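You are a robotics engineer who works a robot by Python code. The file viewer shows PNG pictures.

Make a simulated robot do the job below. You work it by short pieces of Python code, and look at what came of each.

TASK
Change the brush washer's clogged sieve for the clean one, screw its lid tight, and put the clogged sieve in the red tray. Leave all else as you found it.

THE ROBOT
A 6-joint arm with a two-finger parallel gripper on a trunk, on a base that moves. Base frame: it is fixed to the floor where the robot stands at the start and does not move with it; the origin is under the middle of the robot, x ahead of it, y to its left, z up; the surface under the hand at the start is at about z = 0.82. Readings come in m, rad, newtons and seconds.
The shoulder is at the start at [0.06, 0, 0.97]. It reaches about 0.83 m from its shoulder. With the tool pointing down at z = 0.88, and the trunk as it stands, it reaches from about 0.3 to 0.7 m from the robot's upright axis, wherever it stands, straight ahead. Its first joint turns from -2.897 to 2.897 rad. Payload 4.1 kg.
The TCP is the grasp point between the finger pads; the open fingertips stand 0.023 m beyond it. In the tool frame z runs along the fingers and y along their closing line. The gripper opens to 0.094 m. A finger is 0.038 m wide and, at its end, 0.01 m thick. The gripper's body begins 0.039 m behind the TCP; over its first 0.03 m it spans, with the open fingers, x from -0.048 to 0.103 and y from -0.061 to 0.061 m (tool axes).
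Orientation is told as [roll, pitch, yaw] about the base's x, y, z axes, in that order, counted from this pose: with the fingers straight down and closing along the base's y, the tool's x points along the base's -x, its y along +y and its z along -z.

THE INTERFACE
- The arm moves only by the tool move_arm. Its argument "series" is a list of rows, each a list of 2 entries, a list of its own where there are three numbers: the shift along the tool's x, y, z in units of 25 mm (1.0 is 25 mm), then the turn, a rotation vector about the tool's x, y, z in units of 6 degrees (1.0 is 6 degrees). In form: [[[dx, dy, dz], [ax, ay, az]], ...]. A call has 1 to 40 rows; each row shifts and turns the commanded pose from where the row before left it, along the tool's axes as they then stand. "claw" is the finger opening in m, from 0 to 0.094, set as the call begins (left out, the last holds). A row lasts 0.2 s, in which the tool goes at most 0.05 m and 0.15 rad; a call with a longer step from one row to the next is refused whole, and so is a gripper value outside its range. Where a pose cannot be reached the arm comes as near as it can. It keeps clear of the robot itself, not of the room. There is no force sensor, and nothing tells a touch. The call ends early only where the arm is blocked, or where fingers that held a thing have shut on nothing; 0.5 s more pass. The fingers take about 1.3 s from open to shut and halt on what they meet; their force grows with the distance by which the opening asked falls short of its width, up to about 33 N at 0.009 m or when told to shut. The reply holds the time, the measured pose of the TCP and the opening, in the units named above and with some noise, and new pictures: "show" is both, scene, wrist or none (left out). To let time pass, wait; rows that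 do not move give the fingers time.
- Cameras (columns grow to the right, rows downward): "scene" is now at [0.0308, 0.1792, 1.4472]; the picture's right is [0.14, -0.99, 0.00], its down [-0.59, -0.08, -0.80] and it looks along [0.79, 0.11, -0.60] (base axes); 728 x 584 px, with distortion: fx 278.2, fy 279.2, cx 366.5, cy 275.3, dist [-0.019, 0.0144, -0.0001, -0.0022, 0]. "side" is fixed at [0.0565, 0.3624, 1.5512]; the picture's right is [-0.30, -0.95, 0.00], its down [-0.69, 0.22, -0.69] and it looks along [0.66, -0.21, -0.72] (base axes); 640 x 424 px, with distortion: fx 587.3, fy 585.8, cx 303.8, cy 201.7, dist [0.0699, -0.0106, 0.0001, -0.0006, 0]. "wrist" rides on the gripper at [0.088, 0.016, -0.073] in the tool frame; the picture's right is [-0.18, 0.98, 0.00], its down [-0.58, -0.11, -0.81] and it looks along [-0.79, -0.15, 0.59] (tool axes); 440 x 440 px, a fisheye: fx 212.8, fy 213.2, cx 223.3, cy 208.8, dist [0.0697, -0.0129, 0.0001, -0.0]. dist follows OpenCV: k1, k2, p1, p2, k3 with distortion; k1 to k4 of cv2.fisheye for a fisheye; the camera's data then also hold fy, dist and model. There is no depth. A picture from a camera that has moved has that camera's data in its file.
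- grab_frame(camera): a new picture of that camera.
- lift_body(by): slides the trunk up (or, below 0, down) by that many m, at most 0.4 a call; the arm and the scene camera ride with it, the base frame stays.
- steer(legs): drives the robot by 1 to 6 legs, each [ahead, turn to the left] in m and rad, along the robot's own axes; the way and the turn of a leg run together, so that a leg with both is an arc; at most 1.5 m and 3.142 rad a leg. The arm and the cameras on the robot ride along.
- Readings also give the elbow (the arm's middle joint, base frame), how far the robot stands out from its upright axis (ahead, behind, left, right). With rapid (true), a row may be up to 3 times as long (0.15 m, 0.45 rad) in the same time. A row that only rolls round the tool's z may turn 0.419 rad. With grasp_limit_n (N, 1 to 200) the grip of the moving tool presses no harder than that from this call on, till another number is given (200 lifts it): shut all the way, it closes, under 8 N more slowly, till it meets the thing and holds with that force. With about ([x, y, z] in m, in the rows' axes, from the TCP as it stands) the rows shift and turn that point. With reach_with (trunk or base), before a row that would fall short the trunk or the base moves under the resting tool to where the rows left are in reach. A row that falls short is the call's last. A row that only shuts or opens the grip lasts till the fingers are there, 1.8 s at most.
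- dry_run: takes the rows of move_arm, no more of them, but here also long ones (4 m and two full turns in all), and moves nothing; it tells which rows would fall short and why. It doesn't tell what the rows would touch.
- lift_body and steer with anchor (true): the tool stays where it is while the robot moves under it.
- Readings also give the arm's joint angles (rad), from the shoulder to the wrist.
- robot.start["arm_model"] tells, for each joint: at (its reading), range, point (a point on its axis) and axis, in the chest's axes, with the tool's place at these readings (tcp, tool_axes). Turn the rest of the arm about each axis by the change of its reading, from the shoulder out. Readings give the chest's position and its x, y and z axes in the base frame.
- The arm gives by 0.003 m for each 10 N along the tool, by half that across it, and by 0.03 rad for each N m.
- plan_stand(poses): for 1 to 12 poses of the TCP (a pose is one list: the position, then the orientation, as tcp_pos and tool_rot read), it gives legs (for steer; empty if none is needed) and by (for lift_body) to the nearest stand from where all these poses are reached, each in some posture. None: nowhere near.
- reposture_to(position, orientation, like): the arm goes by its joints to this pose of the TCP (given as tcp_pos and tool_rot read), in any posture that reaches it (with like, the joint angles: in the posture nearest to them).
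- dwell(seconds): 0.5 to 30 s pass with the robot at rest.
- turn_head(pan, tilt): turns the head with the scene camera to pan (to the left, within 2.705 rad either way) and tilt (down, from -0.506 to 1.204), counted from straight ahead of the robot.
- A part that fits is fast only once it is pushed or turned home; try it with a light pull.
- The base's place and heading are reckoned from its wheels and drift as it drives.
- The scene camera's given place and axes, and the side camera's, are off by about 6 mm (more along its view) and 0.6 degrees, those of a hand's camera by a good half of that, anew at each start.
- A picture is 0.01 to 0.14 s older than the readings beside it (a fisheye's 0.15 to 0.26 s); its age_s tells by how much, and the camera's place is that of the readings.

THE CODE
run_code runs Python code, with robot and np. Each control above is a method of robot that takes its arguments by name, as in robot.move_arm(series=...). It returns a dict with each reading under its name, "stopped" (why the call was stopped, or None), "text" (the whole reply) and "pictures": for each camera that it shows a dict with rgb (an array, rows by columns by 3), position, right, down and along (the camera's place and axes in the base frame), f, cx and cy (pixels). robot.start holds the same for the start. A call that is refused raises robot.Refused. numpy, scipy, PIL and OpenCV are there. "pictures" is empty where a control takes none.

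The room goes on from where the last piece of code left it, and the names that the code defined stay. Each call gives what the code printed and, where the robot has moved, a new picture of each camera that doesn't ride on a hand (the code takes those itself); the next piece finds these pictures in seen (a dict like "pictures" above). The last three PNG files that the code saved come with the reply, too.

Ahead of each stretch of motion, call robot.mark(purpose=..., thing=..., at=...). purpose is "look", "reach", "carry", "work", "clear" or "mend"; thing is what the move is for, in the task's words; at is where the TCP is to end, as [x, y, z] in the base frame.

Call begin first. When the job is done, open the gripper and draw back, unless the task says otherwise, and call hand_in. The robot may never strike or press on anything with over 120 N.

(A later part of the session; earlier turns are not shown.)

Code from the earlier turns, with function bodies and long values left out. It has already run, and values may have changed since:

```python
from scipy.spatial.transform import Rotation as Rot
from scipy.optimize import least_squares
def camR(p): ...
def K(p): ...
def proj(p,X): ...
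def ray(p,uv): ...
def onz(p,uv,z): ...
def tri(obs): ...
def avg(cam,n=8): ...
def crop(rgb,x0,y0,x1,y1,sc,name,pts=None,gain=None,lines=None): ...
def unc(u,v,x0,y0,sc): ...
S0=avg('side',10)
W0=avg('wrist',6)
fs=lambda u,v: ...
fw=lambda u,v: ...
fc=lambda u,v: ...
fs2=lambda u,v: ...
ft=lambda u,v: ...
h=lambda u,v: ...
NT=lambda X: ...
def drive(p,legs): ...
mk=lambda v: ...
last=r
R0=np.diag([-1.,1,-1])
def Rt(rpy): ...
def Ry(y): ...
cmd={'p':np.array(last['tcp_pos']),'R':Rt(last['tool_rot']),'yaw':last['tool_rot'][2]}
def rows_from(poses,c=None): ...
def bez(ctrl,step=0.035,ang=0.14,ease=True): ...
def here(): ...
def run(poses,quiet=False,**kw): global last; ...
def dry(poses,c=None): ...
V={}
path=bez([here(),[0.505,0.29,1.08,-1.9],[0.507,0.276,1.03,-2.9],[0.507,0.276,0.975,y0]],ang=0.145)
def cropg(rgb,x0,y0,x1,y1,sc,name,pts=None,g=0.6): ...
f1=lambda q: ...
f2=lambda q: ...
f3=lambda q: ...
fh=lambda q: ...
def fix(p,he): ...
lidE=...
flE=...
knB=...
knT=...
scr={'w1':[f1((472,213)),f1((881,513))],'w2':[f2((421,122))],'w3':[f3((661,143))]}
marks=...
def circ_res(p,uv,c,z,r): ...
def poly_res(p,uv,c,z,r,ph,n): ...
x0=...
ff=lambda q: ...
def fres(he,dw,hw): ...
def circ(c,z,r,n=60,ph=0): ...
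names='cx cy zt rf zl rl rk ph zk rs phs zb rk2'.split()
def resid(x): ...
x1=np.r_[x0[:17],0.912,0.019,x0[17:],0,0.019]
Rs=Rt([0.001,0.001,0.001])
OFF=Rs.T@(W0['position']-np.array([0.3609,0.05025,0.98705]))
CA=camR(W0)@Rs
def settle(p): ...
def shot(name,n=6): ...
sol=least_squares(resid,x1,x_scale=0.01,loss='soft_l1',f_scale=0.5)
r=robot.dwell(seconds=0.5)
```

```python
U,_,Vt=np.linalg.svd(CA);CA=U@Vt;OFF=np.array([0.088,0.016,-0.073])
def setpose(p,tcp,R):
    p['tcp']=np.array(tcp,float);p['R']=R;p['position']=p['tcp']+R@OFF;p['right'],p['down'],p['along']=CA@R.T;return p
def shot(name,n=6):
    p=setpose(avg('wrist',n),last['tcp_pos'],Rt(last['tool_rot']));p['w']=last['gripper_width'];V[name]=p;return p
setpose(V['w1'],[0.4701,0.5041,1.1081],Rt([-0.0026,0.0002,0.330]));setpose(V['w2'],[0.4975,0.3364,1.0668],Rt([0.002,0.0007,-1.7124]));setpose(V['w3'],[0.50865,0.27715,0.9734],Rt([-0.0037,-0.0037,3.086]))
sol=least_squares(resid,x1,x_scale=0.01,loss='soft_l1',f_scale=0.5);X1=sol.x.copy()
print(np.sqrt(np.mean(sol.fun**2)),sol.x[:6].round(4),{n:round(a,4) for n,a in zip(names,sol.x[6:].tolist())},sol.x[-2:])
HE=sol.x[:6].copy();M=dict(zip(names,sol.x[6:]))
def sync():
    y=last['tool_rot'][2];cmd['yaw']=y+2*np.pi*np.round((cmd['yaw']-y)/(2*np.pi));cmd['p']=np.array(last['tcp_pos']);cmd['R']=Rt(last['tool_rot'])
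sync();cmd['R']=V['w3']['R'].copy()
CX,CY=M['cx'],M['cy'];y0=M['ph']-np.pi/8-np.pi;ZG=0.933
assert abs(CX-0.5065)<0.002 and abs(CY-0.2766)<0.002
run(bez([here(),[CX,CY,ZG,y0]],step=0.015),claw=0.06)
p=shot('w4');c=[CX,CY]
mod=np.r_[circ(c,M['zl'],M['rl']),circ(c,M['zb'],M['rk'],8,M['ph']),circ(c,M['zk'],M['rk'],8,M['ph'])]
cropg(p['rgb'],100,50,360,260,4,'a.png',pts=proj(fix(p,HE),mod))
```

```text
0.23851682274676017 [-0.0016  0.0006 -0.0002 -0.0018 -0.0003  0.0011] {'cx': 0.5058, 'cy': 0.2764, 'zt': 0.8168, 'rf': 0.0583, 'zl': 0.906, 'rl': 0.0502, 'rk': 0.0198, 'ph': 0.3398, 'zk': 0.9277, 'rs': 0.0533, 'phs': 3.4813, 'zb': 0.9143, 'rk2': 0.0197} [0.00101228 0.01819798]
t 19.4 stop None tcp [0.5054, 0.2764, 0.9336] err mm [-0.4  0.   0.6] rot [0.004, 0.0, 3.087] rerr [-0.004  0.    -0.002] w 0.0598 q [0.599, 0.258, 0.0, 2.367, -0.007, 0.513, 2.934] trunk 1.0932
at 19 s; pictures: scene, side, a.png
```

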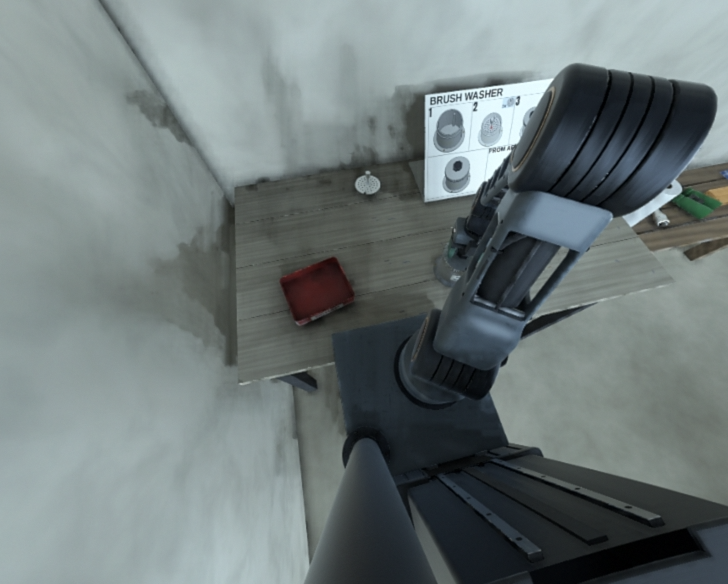

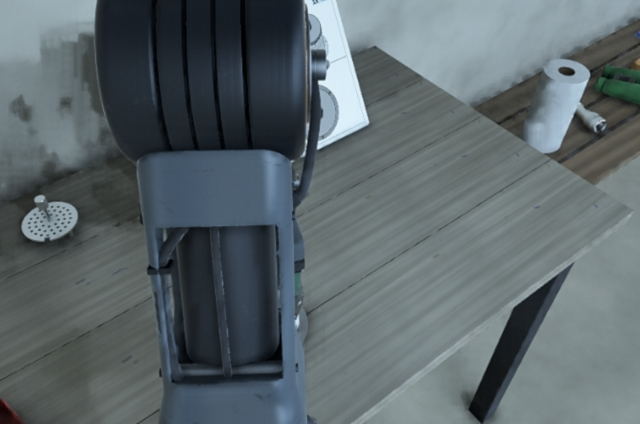

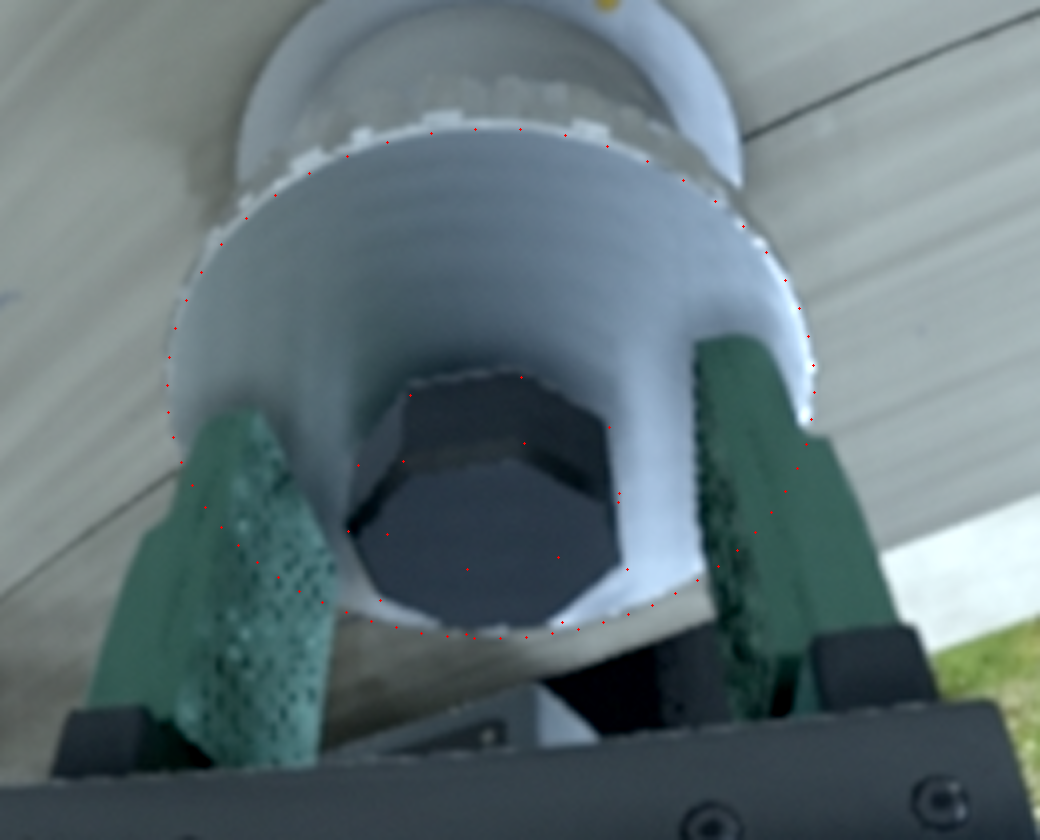

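```python
run([here()],claw=0.0)
shot('g0',3)
robot.mark(purpose="work",thing="brush washer's lid",at=[CX,CY,0.937])
run(bez([here(),[CX,CY,ZG+0.0008,y0+1.57]],ang=0.2))
p=shot('g1',3)
cropg(np.hstack([V['g0']['rgb'][:260,90:370],p['rgb'][:260,90:370]]),0,0,560,260,3,'a.png')
```

```text
t 20.6 stop None tcp [0.5035, 0.2772, 0.9343] err mm [-2.3  0.8  1.3] rot [0.004, -0.002, 3.085] rerr [-0.004  0.002 -0.004] w 0.0385 q [0.597, 0.258, 0.0, 2.367, -0.007, 0.515, 2.936] trunk 1.0932
t 22.9 stop None tcp [0.5067, 0.2747, 0.9352] err mm [ 0.9 -1.7  1.4] rot [0.003, -0.001, -1.623] rerr [-0.001 -0.003  0.002] w 0.0385 q [0.604, 0.258, 0.0, 2.361, 0.003, 0.518, 1.347] trunk 1.0932
at 23 s; pictures: scene, side, a.png
```

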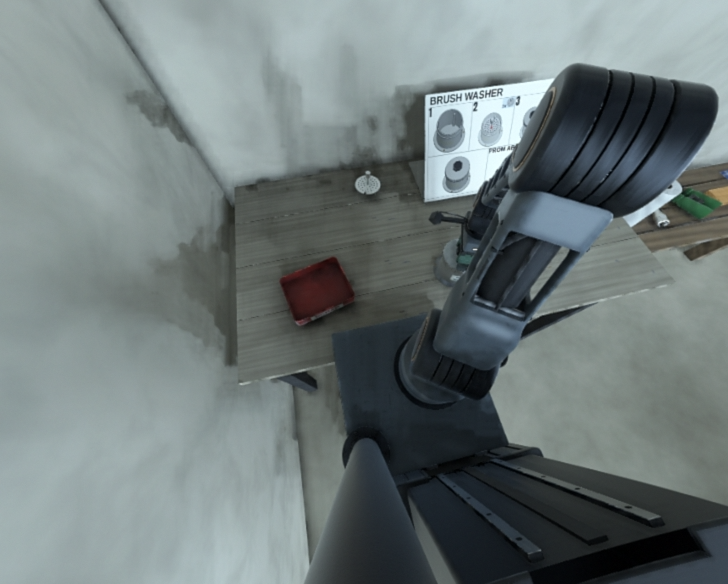

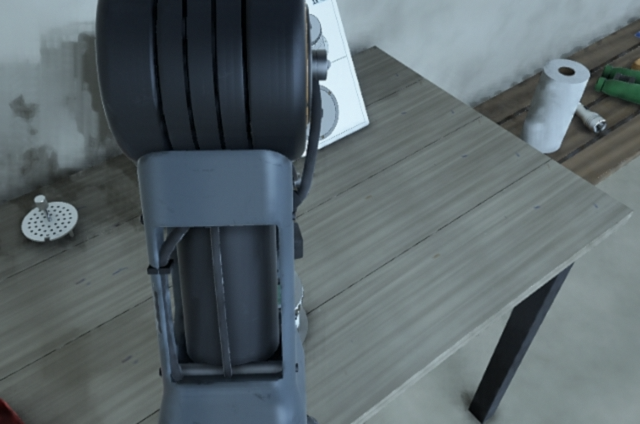

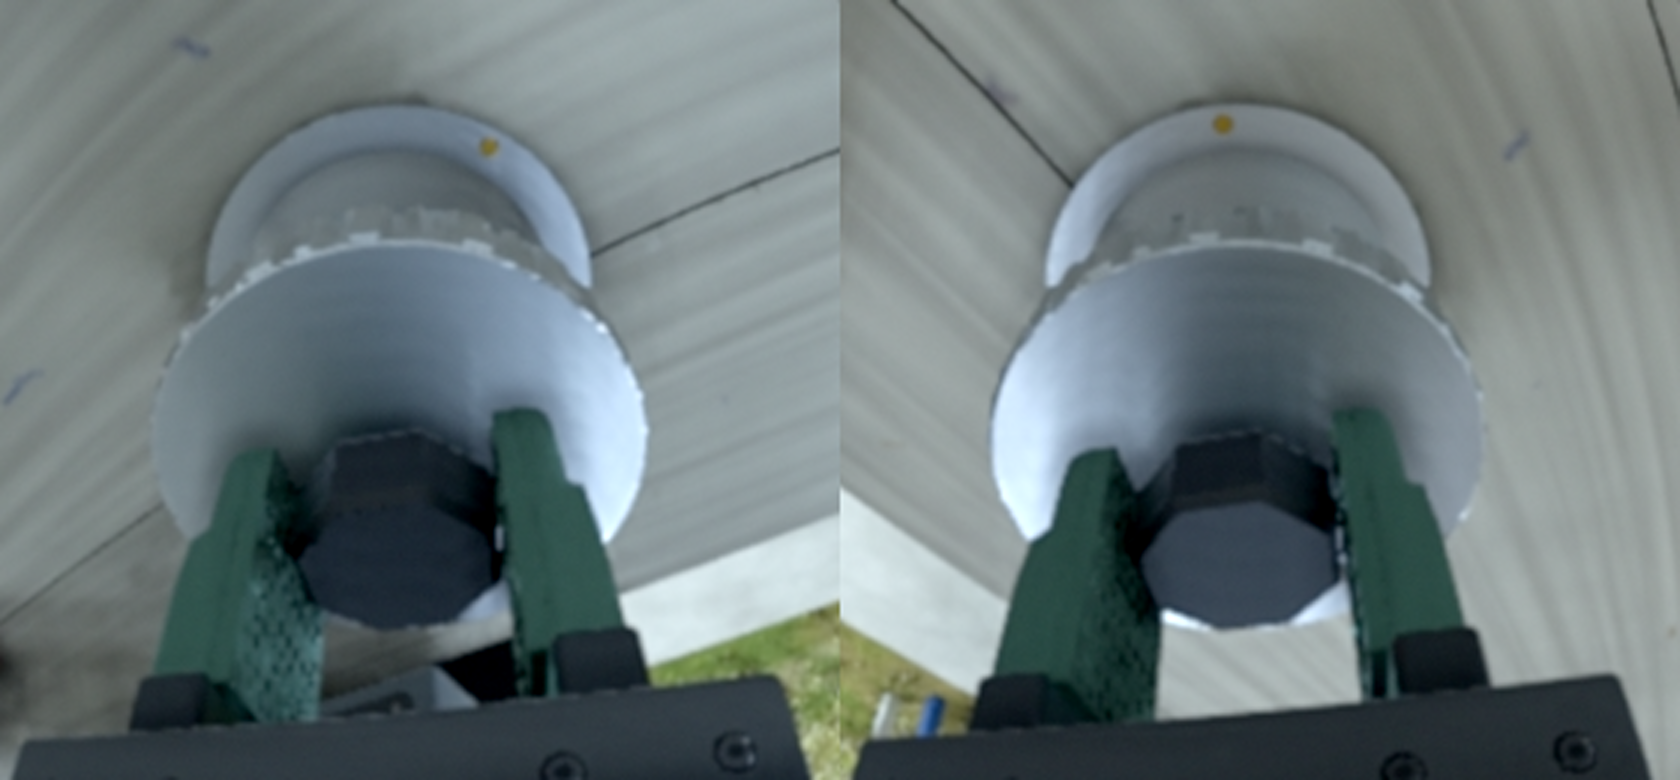

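```python
LOG=[]
_run=run
def run(poses,**kw):
    r=_run(poses,**kw);LOG.append((cmd['p'].copy(),cmd['R'].copy(),{k:v for k,v in r.items() if k not in('pictures','text')}));return r
pa=bez([here(),[CX,CY,ZG+0.004,y0+5.8]],ang=0.145)
try:
    pb=bez([here(),[CX,CY,ZG+0.004,y0+5.8]],ang=0.3)
    run(pb+[np.array([CX,CY,ZG+0.0065,y0+5.8]),np.array([CX,CY,ZG+0.009,y0+5.8])])
except robot.Refused as e:
    print(e);run(pa+[np.array([CX,CY,ZG+0.0065,y0+5.8]),np.array([CX,CY,ZG+0.009,y0+5.8])])
p=shot('g2',3)
cropg(np.hstack([V['g0']['rgb'][:260,90:370],p['rgb'][:260,90:370]]),0,0,560,260,3,'a.png')
```

```text
t 26.6 stop None tcp [0.5048, 0.2763, 0.9355] err mm [-1.  -0.1 -6.5] rot [0.002, 0.0, 2.608] rerr [-0.002  0.001  0.003] w 0.0385 q [0.595, 0.248, 0.0, 2.367, -0.003, 0.527, -2.871] trunk 1.0927
at 27 s; pictures: scene, side, a.png
```

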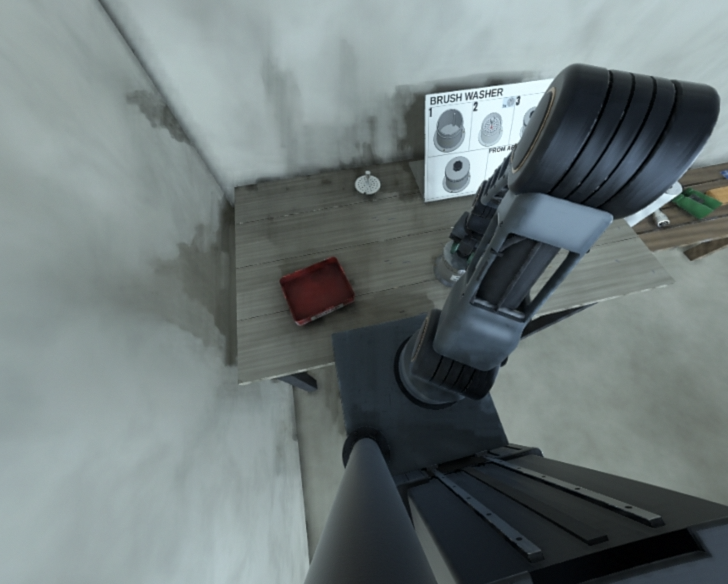

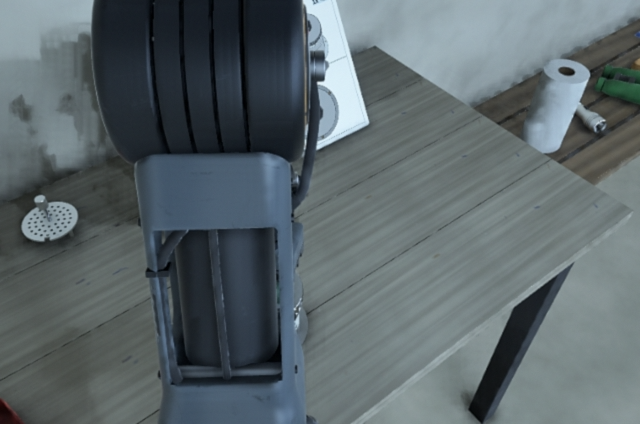

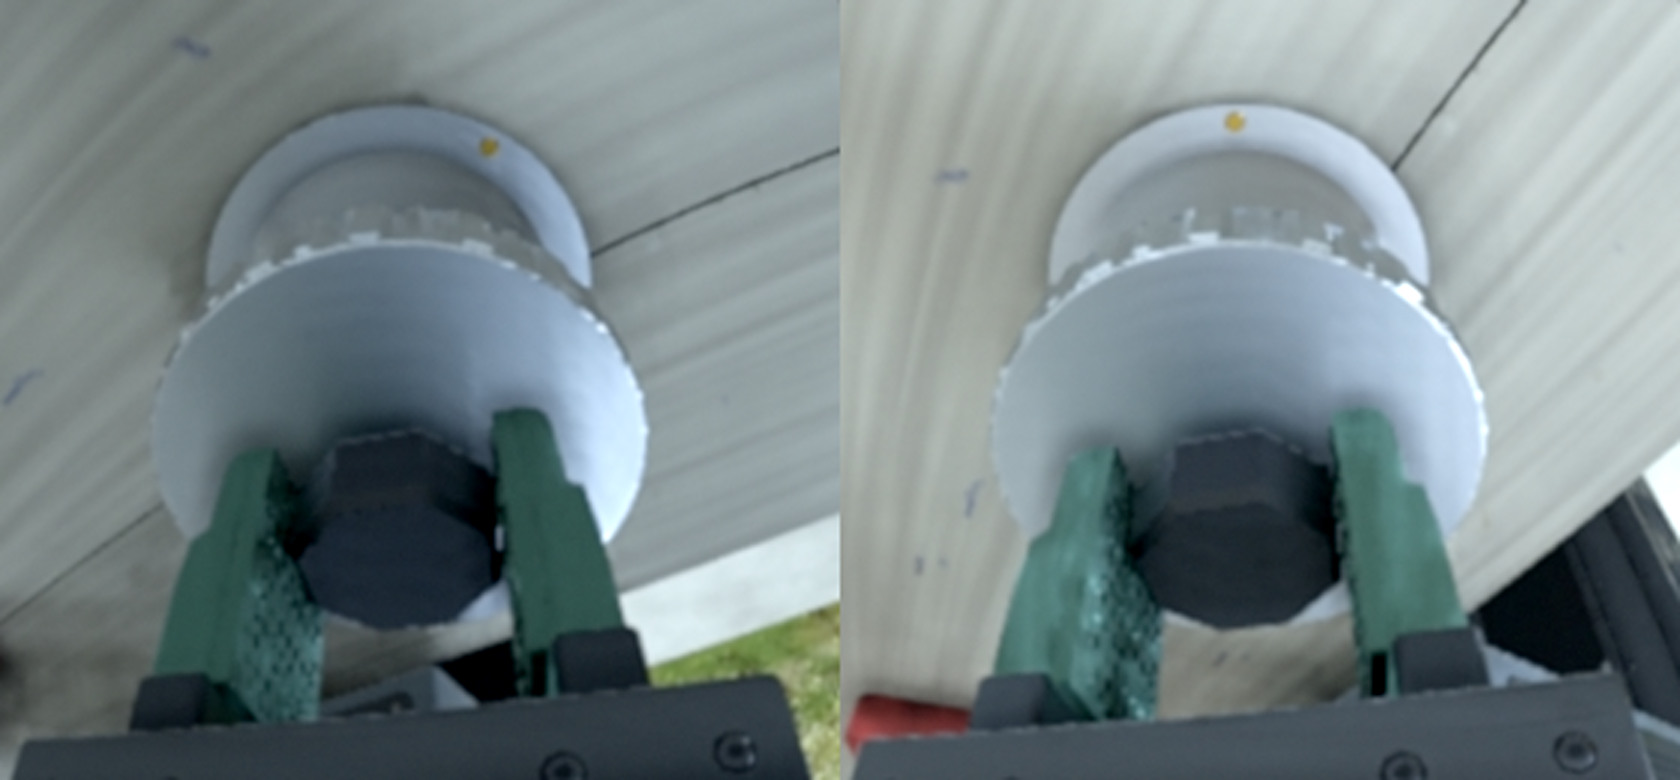

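```python
r=run([np.array([CX,CY,ZG+0.003,y0+5.8])])
```

```text
t 27.1 stop None tcp [0.5048, 0.2764, 0.9354] err mm [-1.   0.  -0.6] rot [0.002, 0.001, 2.608] rerr [-0.002  0.     0.003] w 0.0385 q [0.595, 0.251, 0.0, 2.365, -0.003, 0.524, -2.871] trunk 1.0937
at 27 s; pictures: scene, side
```

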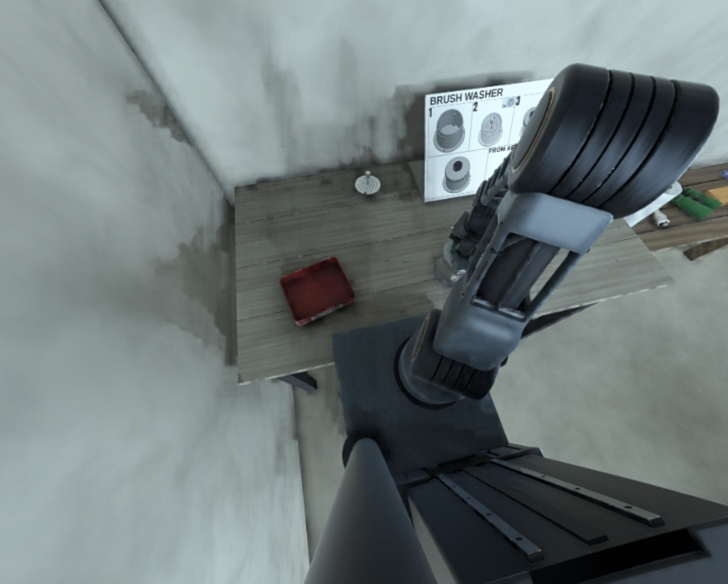

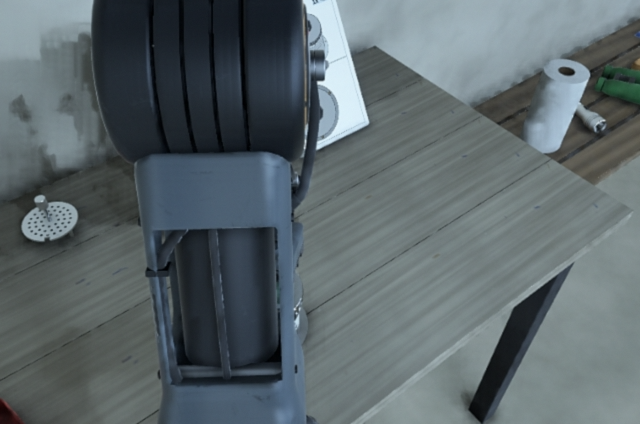

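```python
AM=robot.start['arm_model']
def fk(q,cp=[0.1454,0.3404,1.0932],yaw=0.330):
    R=np.eye(3);t=np.zeros(3)
    for i in range(7):
        a=np.array(AM['axis'][i]);
        if not a.any(): continue
        D=Rot.from_rotvec(a/np.linalg.norm(a)*(q[i]-AM['at'][i])).as_matrix();o=np.array(AM['point'][i])
        t=t+R@(o-D@o);R=R@D
    Rc=Rot.from_euler('z',yaw).as_matrix()
    return np.array(cp)+Rc@(R@np.array(AM['tcp'])+t),Rc@R@np.array(AM['tool_axes']).T
r=run([here()],claw=0.056)
old=[([0.4701,0.5041,1.1081],[-0.164,-0.154,0.0,2.201,0.0,1.094,0.164]),([0.4975,0.3364,1.0668],[0.408,-0.117,0.0,2.3,0.002,0.956,1.634]),([0.5086,0.2771,0.9733],[0.595,0.157,0.0,2.332,0.005,0.658,2.93]),([0.5087,0.2772,0.9735],[0.593,0.157,0.0,2.332,0.003,0.658,2.929]),([0.5054,0.2764,0.9336],[0.599,0.258,0.0,2.367,-0.007,0.513,2.934]),([0.5035,0.2772,0.9343],[0.597,0.258,0.0,2.367,-0.007,0.515,2.936]),([0.5067,0.2747,0.9352],[0.604,0.258,0.0,2.361,0.003,0.518,1.347])]
for tp,q in old+[(l[2]['tcp_pos'],l[2]['joint angles']) for l in LOG]:
    p_,R_=fk(q);print(tp,p_.round(4),((np.array(tp)-p_)*1000).round(1),Rot.from_matrix(R_@R0).as_euler('xyz').round(4))
p=shot('g3',3)
cropg(np.hstack([V['w4']['rgb'][:260,90:370],p['rgb'][:260,90:370]]),0,0,560,260,3,'a.png')
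```

```text
t 27.8 stop None tcp [0.5043, 0.2759, 0.9361] err mm [-1.5 -0.5  0.1] rot [0.002, 0.001, 2.608] rerr [-0.002  0.     0.003] w 0.0564 q [0.599, 0.251, 0.0, 2.365, -0.003, 0.524, -2.873] trunk 1.0933
[0.4701, 0.5041, 1.1081] [0.4699 0.504  1.1051] [0.2 0.1 3. ] [ 1.0e-04 -6.0e-04  3.3e-01]
[0.4975, 0.3364, 1.0668] [0.4979 0.337  1.0636] [-0.4 -0.6  3.2] [ 0.0024  0.0018 -1.7131]
[0.5086, 0.2771, 0.9733] [0.5083 0.2773 0.9703] [ 0.3 -0.2  3. ] [-0.0041 -0.0047  3.0843]
[0.5087, 0.2772, 0.9735] [0.5084 0.2777 0.9703] [ 0.3 -0.5  3.2] [-2.9000e-03 -5.0000e-03  3.0889e+00]
[0.5054, 0.2764, 0.9336] [0.504  0.276  0.9308] [1.4 0.4 2.8] [4.1000e-03 2.7000e-03 3.0863e+00]
[0.5035, 0.2772, 0.9343] [0.5039 0.2767 0.9308] [-0.4  0.5  3.5] [3.7000e-03 8.0000e-04 3.0863e+00]
[0.5067, 0.2747, 0.9352] [0.5056 0.2748 0.932 ] [ 1.1 -0.1  3.2] [ 4.7000e-03  5.0000e-04 -1.6235e+00]
[0.5048, 0.2763, 0.9355] [0.5036 0.2777 0.934 ] [ 1.2 -1.4  1.5] [ 1.6000e-03 -1.0000e-04  2.6086e+00]
[0.5048, 0.2764, 0.9354] [0.5045 0.2775 0.9334] [ 0.3 -1.1  2. ] [1.0000e-03 1.9000e-03 2.6087e+00]
[0.5043, 0.2759, 0.9361] [0.5042 0.2763 0.9334] [ 0.1 -0.4  2.7] [1.0000e-03 1.9000e-03 2.6067e+00]
at 28 s; pictures: scene, side, a.png
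```

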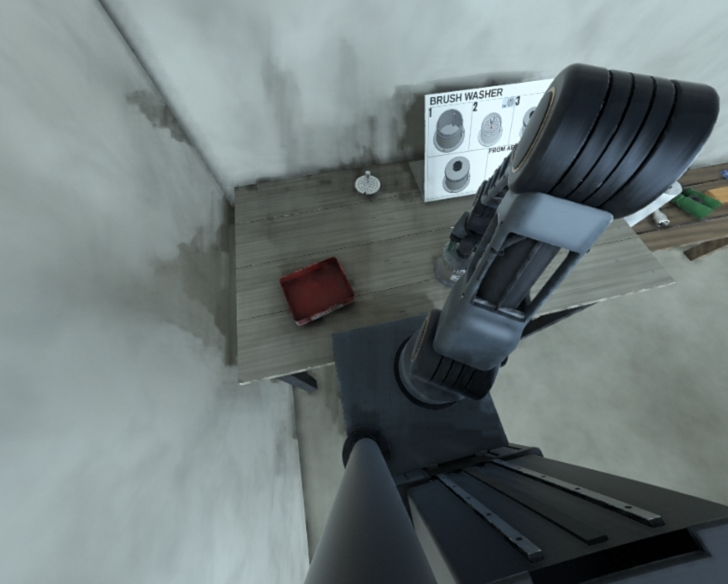

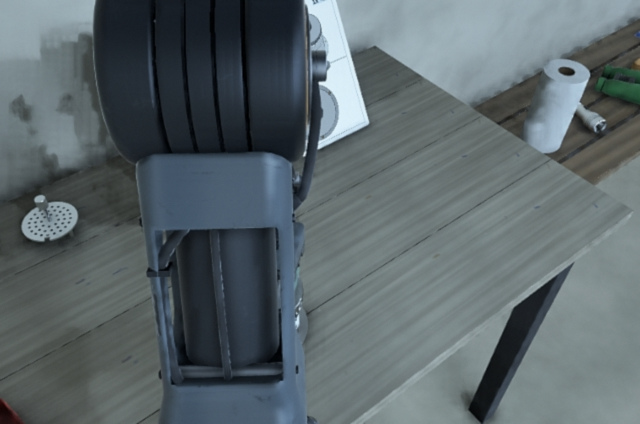

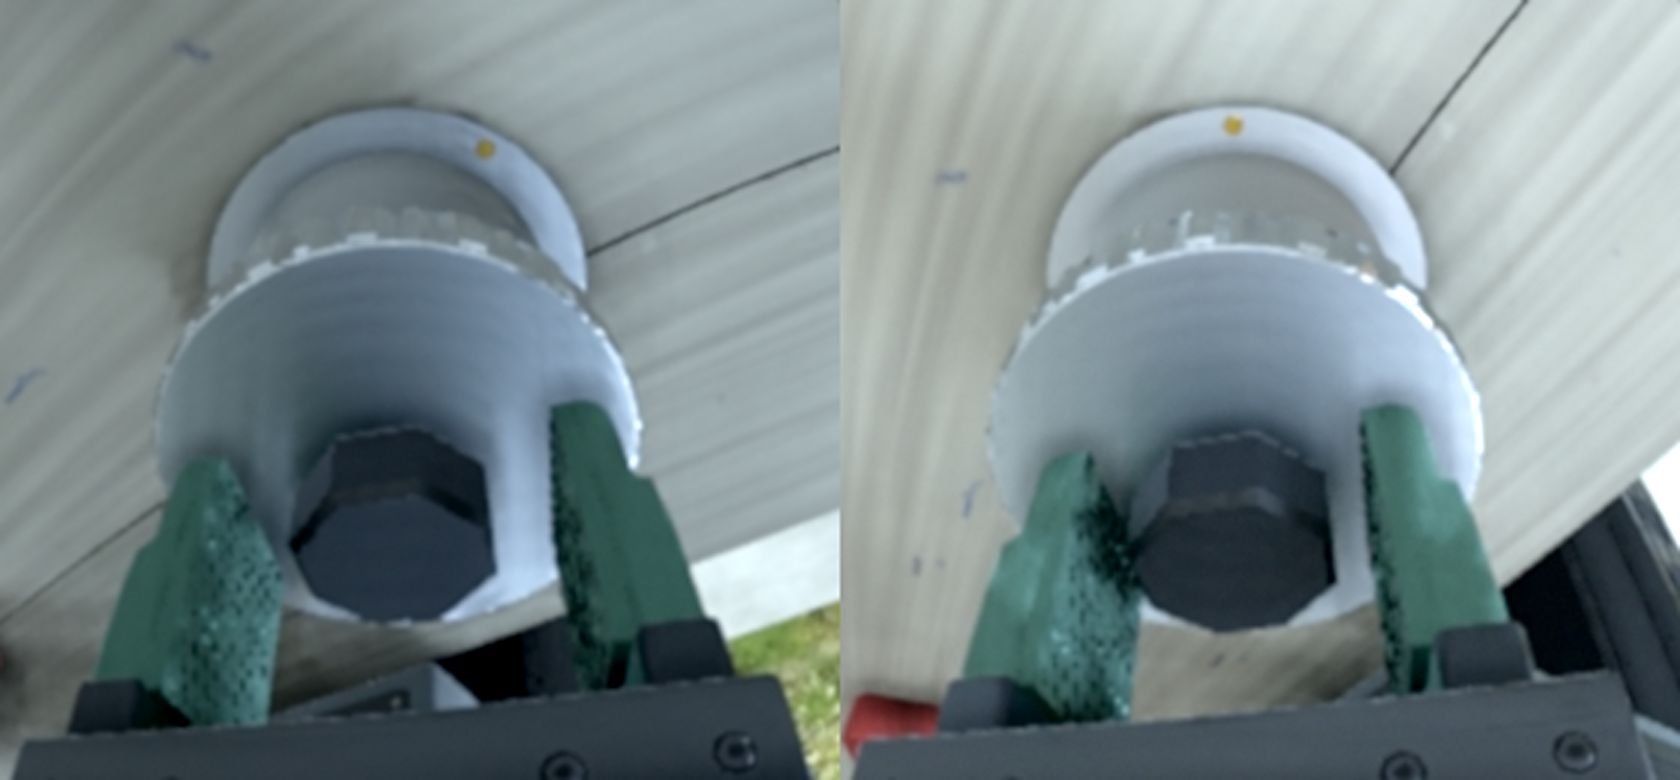

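```python
def est(r=None):
    r=r or last;p_,R_=fk(r['joint angles'],[0.1454,0.3404,r['chest position'][2]]);p_=p_+[0.0003,-0.0001,0.0031]
    pr=np.array(r['tcp_pos']);Rr=Rt(r['tool_rot'])
    if np.linalg.norm(p_-pr)>0.0022: print('fk differs',((pr-p_)*1000).round(1));p_=pr
    return (p_+pr)/2,Rot.from_matrix([R_,Rr]).mean().as_matrix()
def sync():
    p_,R_=est();y=Rot.from_matrix(R_@R0).as_euler('xyz')[2];cmd['yaw']=y+2*np.pi*np.round((cmd['yaw']-y)/(2*np.pi));cmd['p']=p_;cmd['R']=R_
def grip(w,**kw):
    global last
    last=robot.move_arm(series=[[[0,0,0],[0,0,0]]],claw=w,**kw);print('grip',last['stopped'],last['gripper_width'],last['tcp_pos'],last['tool_rot'],last['joint angles'],last['chest position']);sync()
def shot(name,n=5,wait=True):
    global last
    if wait: last=robot.dwell(seconds=0.5)
    p=setpose(avg('wrist',n),*est());p['w']=last['gripper_width'];p['q']=last['joint angles'];V[name]=p;return p
CX,CY=0.5062,0.2765
sync();ye=cmd['yaw']
robot.mark(purpose="reach",thing="brush washer's lid",at=[CX,CY,0.936])
run(bez([here(),[CX,CY,0.936,ye-np.radians(225)]],ang=0.38));sync()
grip(0.0)
robot.mark(purpose="work",thing="brush washer's lid",at=[CX,CY,0.943])
h0=here()
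pb=bez([h0,[h0[0],h0[1],h0[2]+0.003,ye]],ang=0.3)
run(pb+[pb[-1]+[0,0,0.002,0],pb[-1]+[0,0,0.004,0]]);sync()
p=shot('g4',3,wait=False)
cropg(np.hstack([V['g2']['rgb'][:260,90:370],p['rgb'][:260,90:370]]),0,0,560,260,3,'a.png')
```

```text
t 30.6 stop None tcp [0.5059, 0.2762, 0.9358] err mm [-0.3 -0.3 -0.2] rot [0.003, -0.002, -1.323] rerr [-0.001 -0.003 -0.003] w 0.0564 q [0.599, 0.255, 0.0, 2.361, 0.002, 0.522, 1.054] trunk 1.0933
grip None 0.0387 [0.5056, 0.2762, 0.9359] [0.001, 0.0, -1.321] [0.597, 0.255, 0.0, 2.36, 0.002, 0.524, 1.054] [0.1455, 0.3408, 1.0933]
t 35.6 stop None tcp [0.506, 0.2749, 0.942] err mm [ 0.  -1.6 -1.1] rot [-0.003, -0.003, 2.611] rerr [0.004 0.001 0.004] w 0.0387 q [0.602, 0.239, 0.0, 2.356, 0.003, 0.548, -2.885] trunk 1.0933
at 36 s; pictures: scene, side, a.png
```

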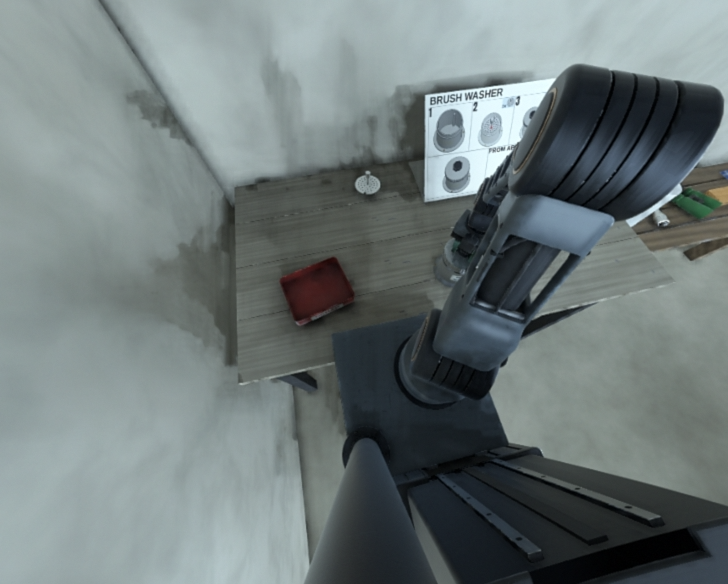

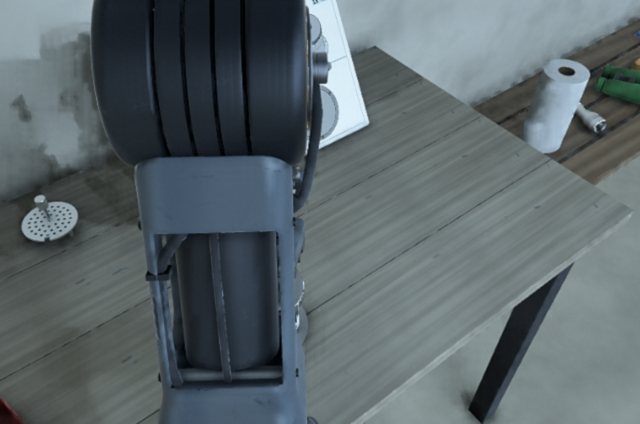

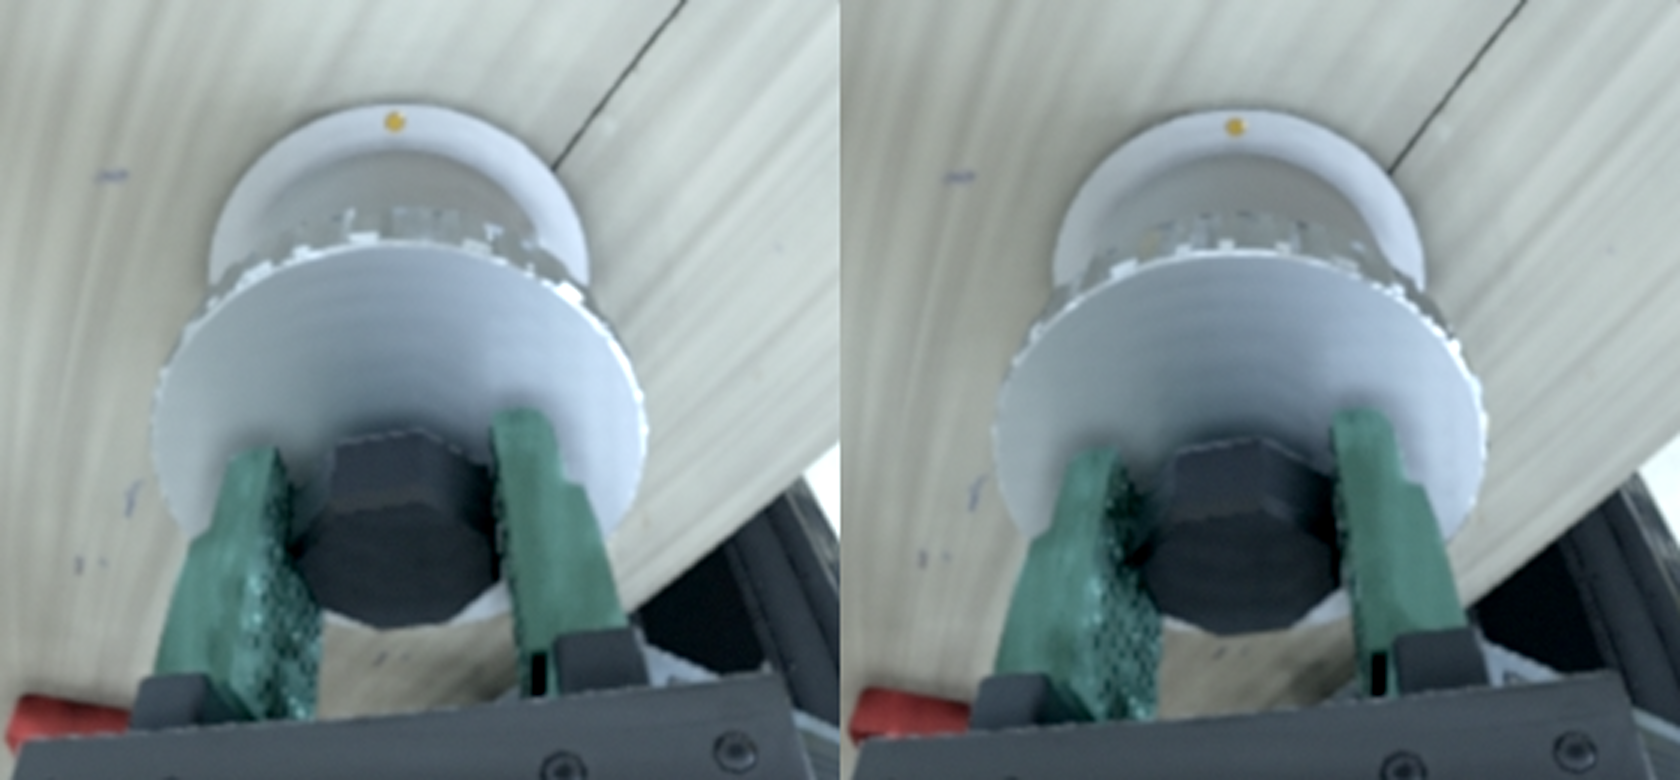

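```python
def oncyl(p,uv,c,r,far=False):
    d=ray(p,uv);o=np.array(p['position']);oc=o[:2]-np.array(c);a=(d[:,:2]**2).sum(1);b=d[:,:2]@oc;cc=oc@oc-r*r
    t=(-b+(1 if far else -1)*np.sqrt(b*b-a*cc))/a;return o+d*t[:,None]
p=fix(V['g2'],HE);sk=oncyl(p,[unc(420,207,90,0,3),unc(420,238,90,0,3)],[CX,CY],0.051);print(sk)
sk2=oncyl(S0,[fs(470,632),fs(470,584)],[0.5065,0.2758],0.051);print(sk2)
hs=((sk[1,2]-sk[0,2])+(sk2[1,2]-sk2[0,2]))/2;print(hs)
```

```text
[[0.54102829 0.23924426 0.89011121]
 [0.54136693 0.23956374 0.90696988]]
[[0.4565819  0.28624907 0.88604147]
 [0.45643933 0.28554319 0.90224232]]
0.016529759388866305
at 36 s; pictures: none, as the robot has not moved
```

```python
PK=np.array([0.567,0.135,0.860,2.15])
robot.mark(purpose="carry",thing="brush washer's lid",at=PK[:3].tolist())
h0=here();a=h0+[0,0,0.018,0]
pth=[h0+[0,0,0.007,0],a]+bez([a,a+[0,0,0.03,0],[PK[0],PK[1],1.02,2.2],[PK[0],PK[1],0.94,PK[3]],[PK[0],PK[1],0.878,PK[3]]],step=0.028,ease=False)+[PK+[0,0,0.007,0],PK+[0,0,0.002,0],PK]
print(np.round(pth,3))
run(pth);sync()
p=shot('pk',3)
cropg(p['rgb'],0,0,440,440,2,'a.png');print(last['text'])
```

```text
[[0.506 0.275 0.949 2.611]
 [0.506 0.275 0.96  2.611]
 [0.513 0.258 0.977 2.561]
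 [0.523 0.235 0.985 2.492]
 [0.534 0.211 0.987 2.417]
 [0.544 0.188 0.983 2.342]
 [0.554 0.166 0.973 2.269]
 [0.561 0.149 0.954 2.21 ]
 [0.565 0.139 0.93  2.172]
 [0.567 0.136 0.904 2.154]
 [0.567 0.135 0.878 2.15 ]
 [0.567 0.135 0.867 2.15 ]
 [0.567 0.135 0.862 2.15 ]
 [0.567 0.135 0.86  2.15 ]]
t 38.7 stop None tcp [0.5683, 0.1346, 0.8636] err mm [ 1.3 -0.4  3.6] rot [0.001, 0.004, 2.149] rerr [-0.004 -0.001 -0.001] w 0.0387 q [0.88, 0.688, 0.0, 1.92, -0.005, 0.532, -2.697] trunk 1.0939
t: 39.2
tcp_pos: [0.5684, 0.1348, 0.8636]
tool_rot: [-0.001, 0.006, 2.149]
gripper_width: 0.0387
joint angles: [0.88, 0.688, 0.0, 1.922, -0.005, 0.529, -2.695]
elbow: [0.3939, 0.2439, 1.3062]
trunk travel left (down, up): [-0.52, 0.07]
robot x, y, heading: [0.1494, 0.3416, 0.332]
stands out: [0.389, 0.263, 0.276, 0.446]
chest position: [0.1455, 0.3398, 1.0938]
chest axes: [[0.946, 0.3241, 0.0002], [-0.3241, 0.946, -0.0001], [-0.0002, 0.0, 1.0]]
head pan, tilt: [-0.199, 1.1]
at 39 s; pictures: scene, side, a.png
```

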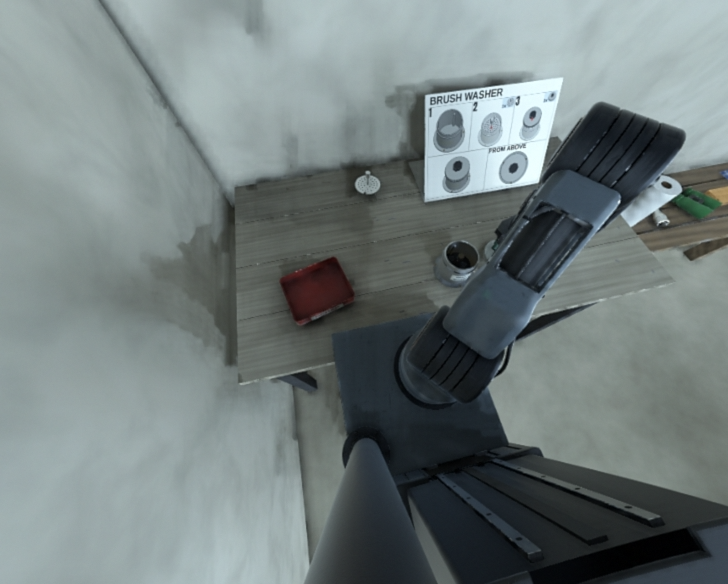

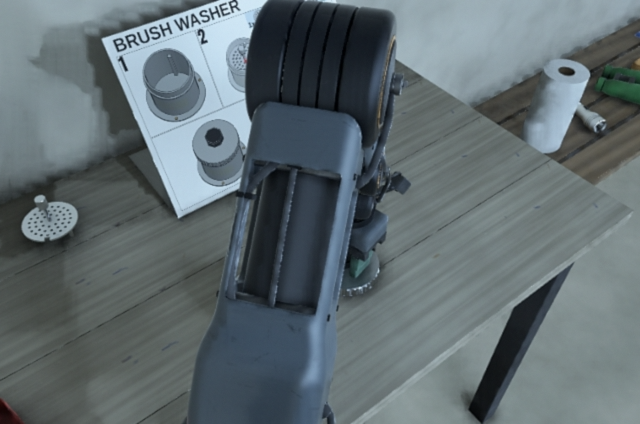

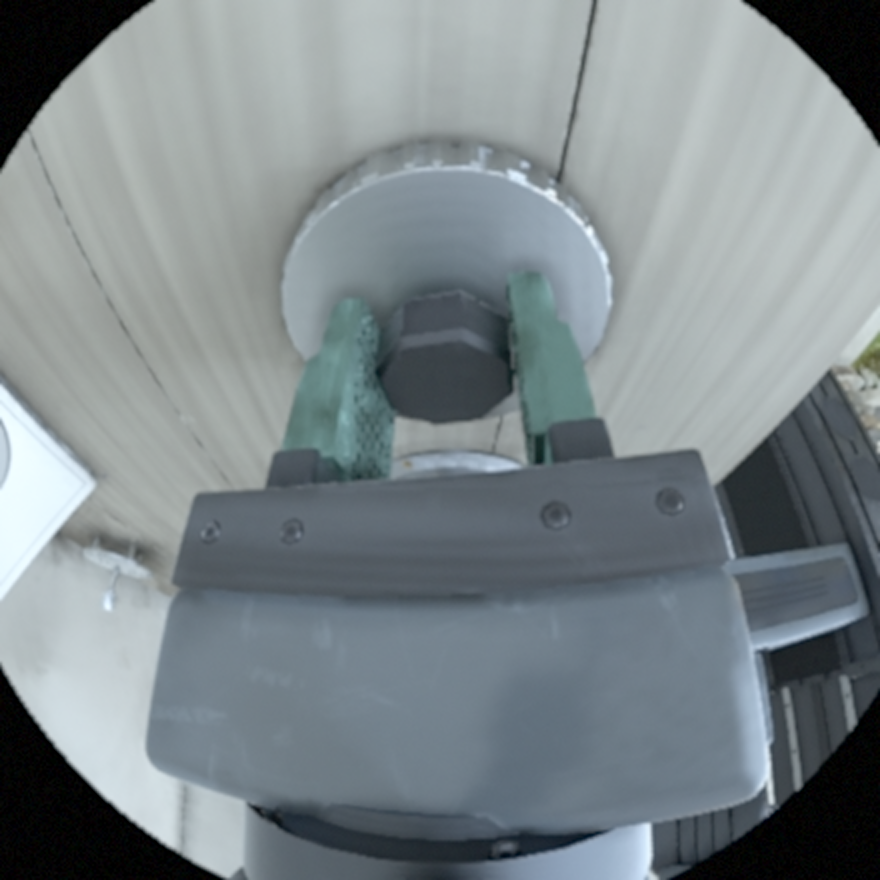

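```python
LIDP=here().copy();print(LIDP)
C3=avg('scene',10)
cropg(C3['rgb'],425,230,490,295,14,'a.png')
cropg(V['pk']['rgb'],25,255,95,315,12,'b.png',g=1)
cropg(S0['rgb'],130,35,280,130,8,'c.png',g=1)
```

```text
[0.56817922 0.13483994 0.86358566 2.15018131]
at 39 s; pictures: a.png, b.png, c.png
```

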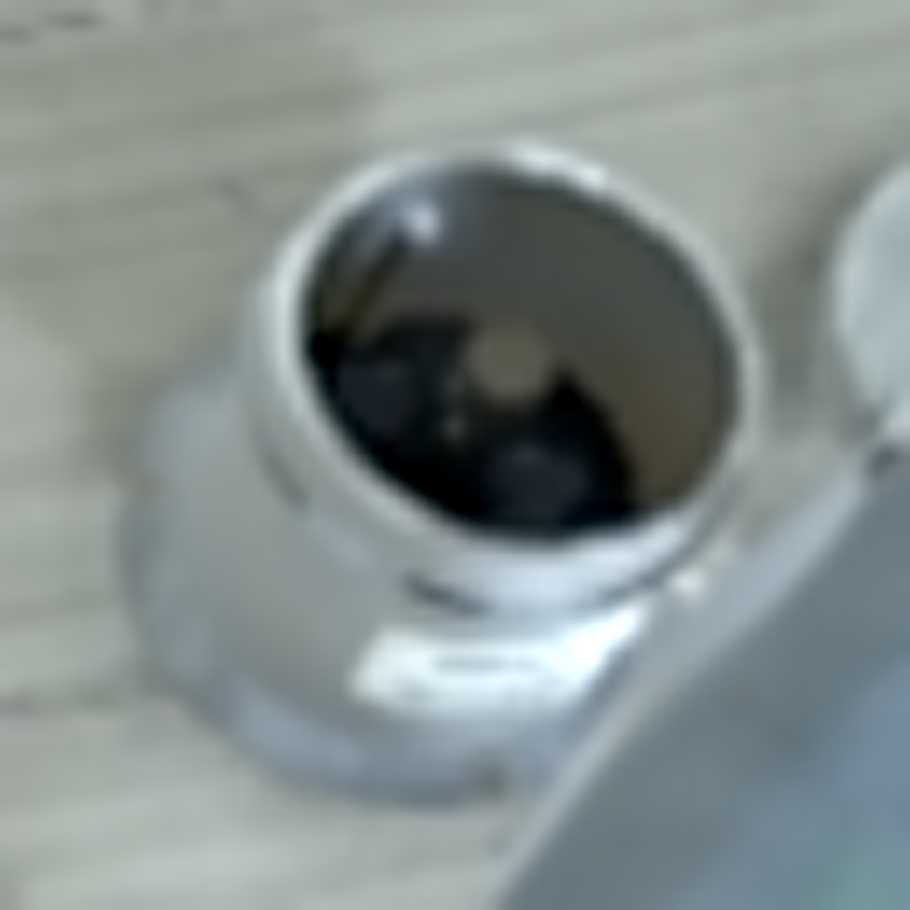

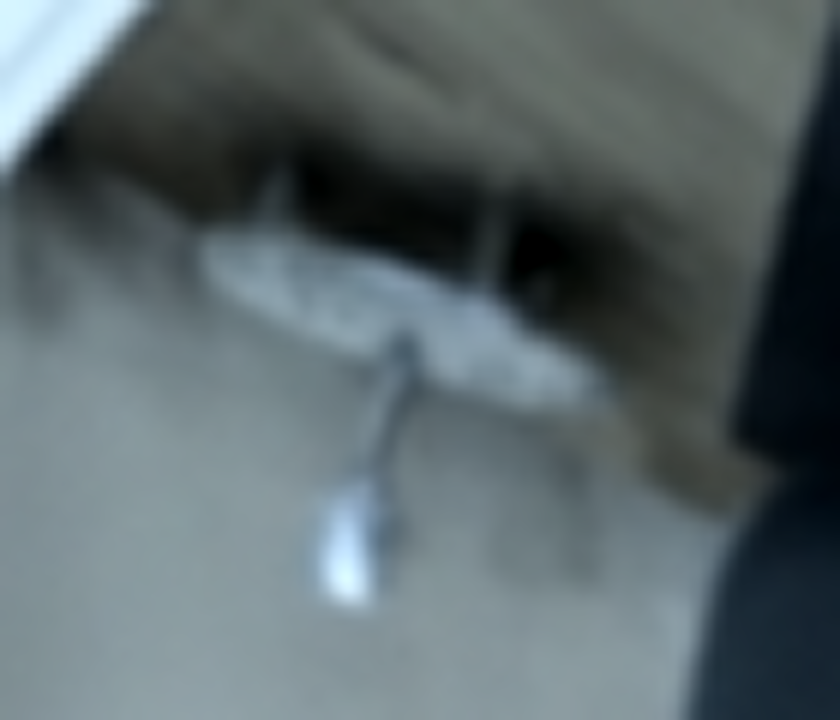

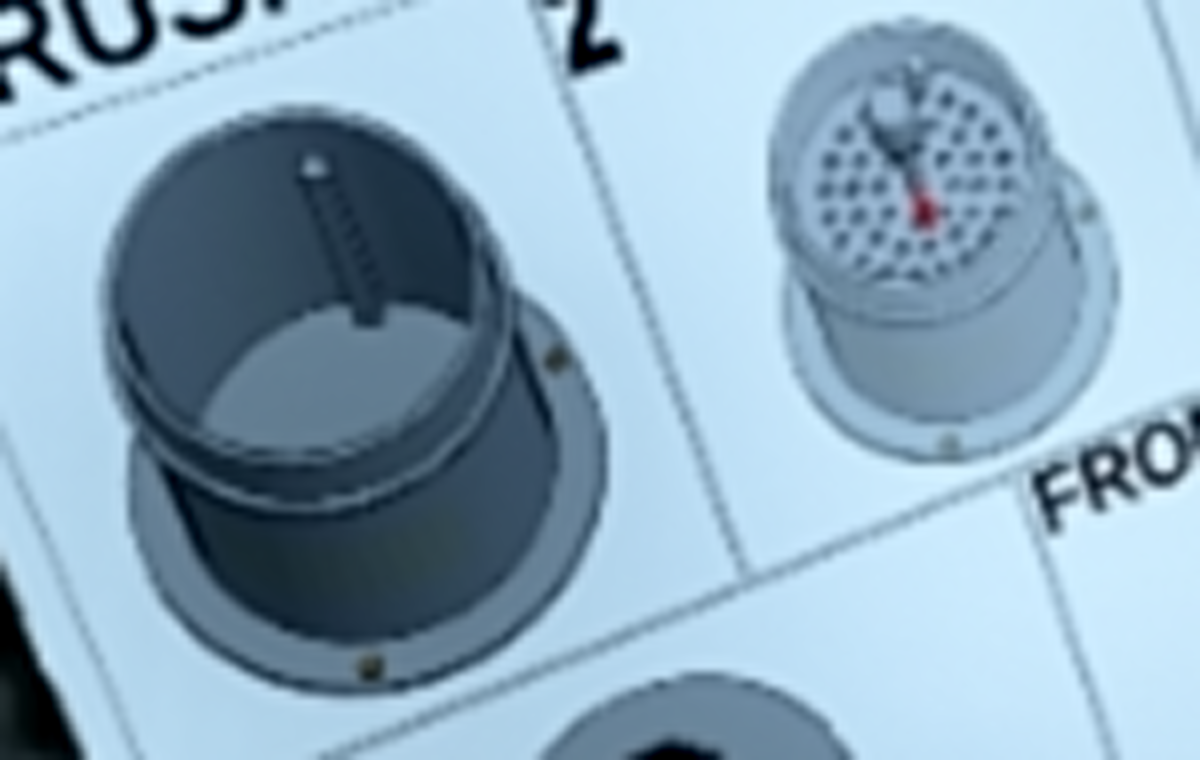

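```python
sync()
robot.mark(purpose="clear",thing="brush washer's lid",at=[0.568,0.135,0.864])
grip(0.052)
robot.mark(purpose="reach",thing="clogged sieve",at=[CX,CY,0.888])
h0=here();a=h0+[0,0,0.028,0];YG=np.radians(82)
pth=[h0+[0,0,0.01,0],a]+bez([a,a+[0,0,0.09,0],[0.53,0.22,1.0,1.6],[CX,CY,0.99,YG],[CX,CY,0.958,YG]],step=0.028,ease=False)
print(np.round(pth,3))
run(pth)
p=shot('o1',8);sync()
cropg(p['rgb'],140,30,310,200,6,'a.png')
```

```text
grip None 0.0524 [0.5684, 0.135, 0.8627] [-0.001, 0.004, 2.149] [0.88, 0.691, 0.0, 1.92, -0.003, 0.525, -2.697] [0.1457, 0.3397, 1.0937]
[[0.569 0.135 0.872 2.149]
 [0.569 0.135 0.89  2.149]
 [0.567 0.138 0.918 2.128]
 [0.562 0.149 0.943 2.063]
 [0.554 0.166 0.962 1.96 ]
 [0.545 0.188 0.976 1.838]
 [0.534 0.213 0.983 1.711]
 [0.523 0.238 0.985 1.59 ]
 [0.512 0.262 0.979 1.483]
 [0.506 0.276 0.958 1.431]]
t 42.5 stop None tcp [0.5068, 0.2788, 0.9559] err mm [ 0.6  2.3 -2.1] rot [-0.002, 0.002, 1.436] rerr [-0.002 -0.002  0.005] w 0.0524 q [0.586, 0.195, 0.0, 2.354, -0.003, 0.592, -1.689] trunk 1.0938
at 43 s; pictures: scene, side, a.png
```

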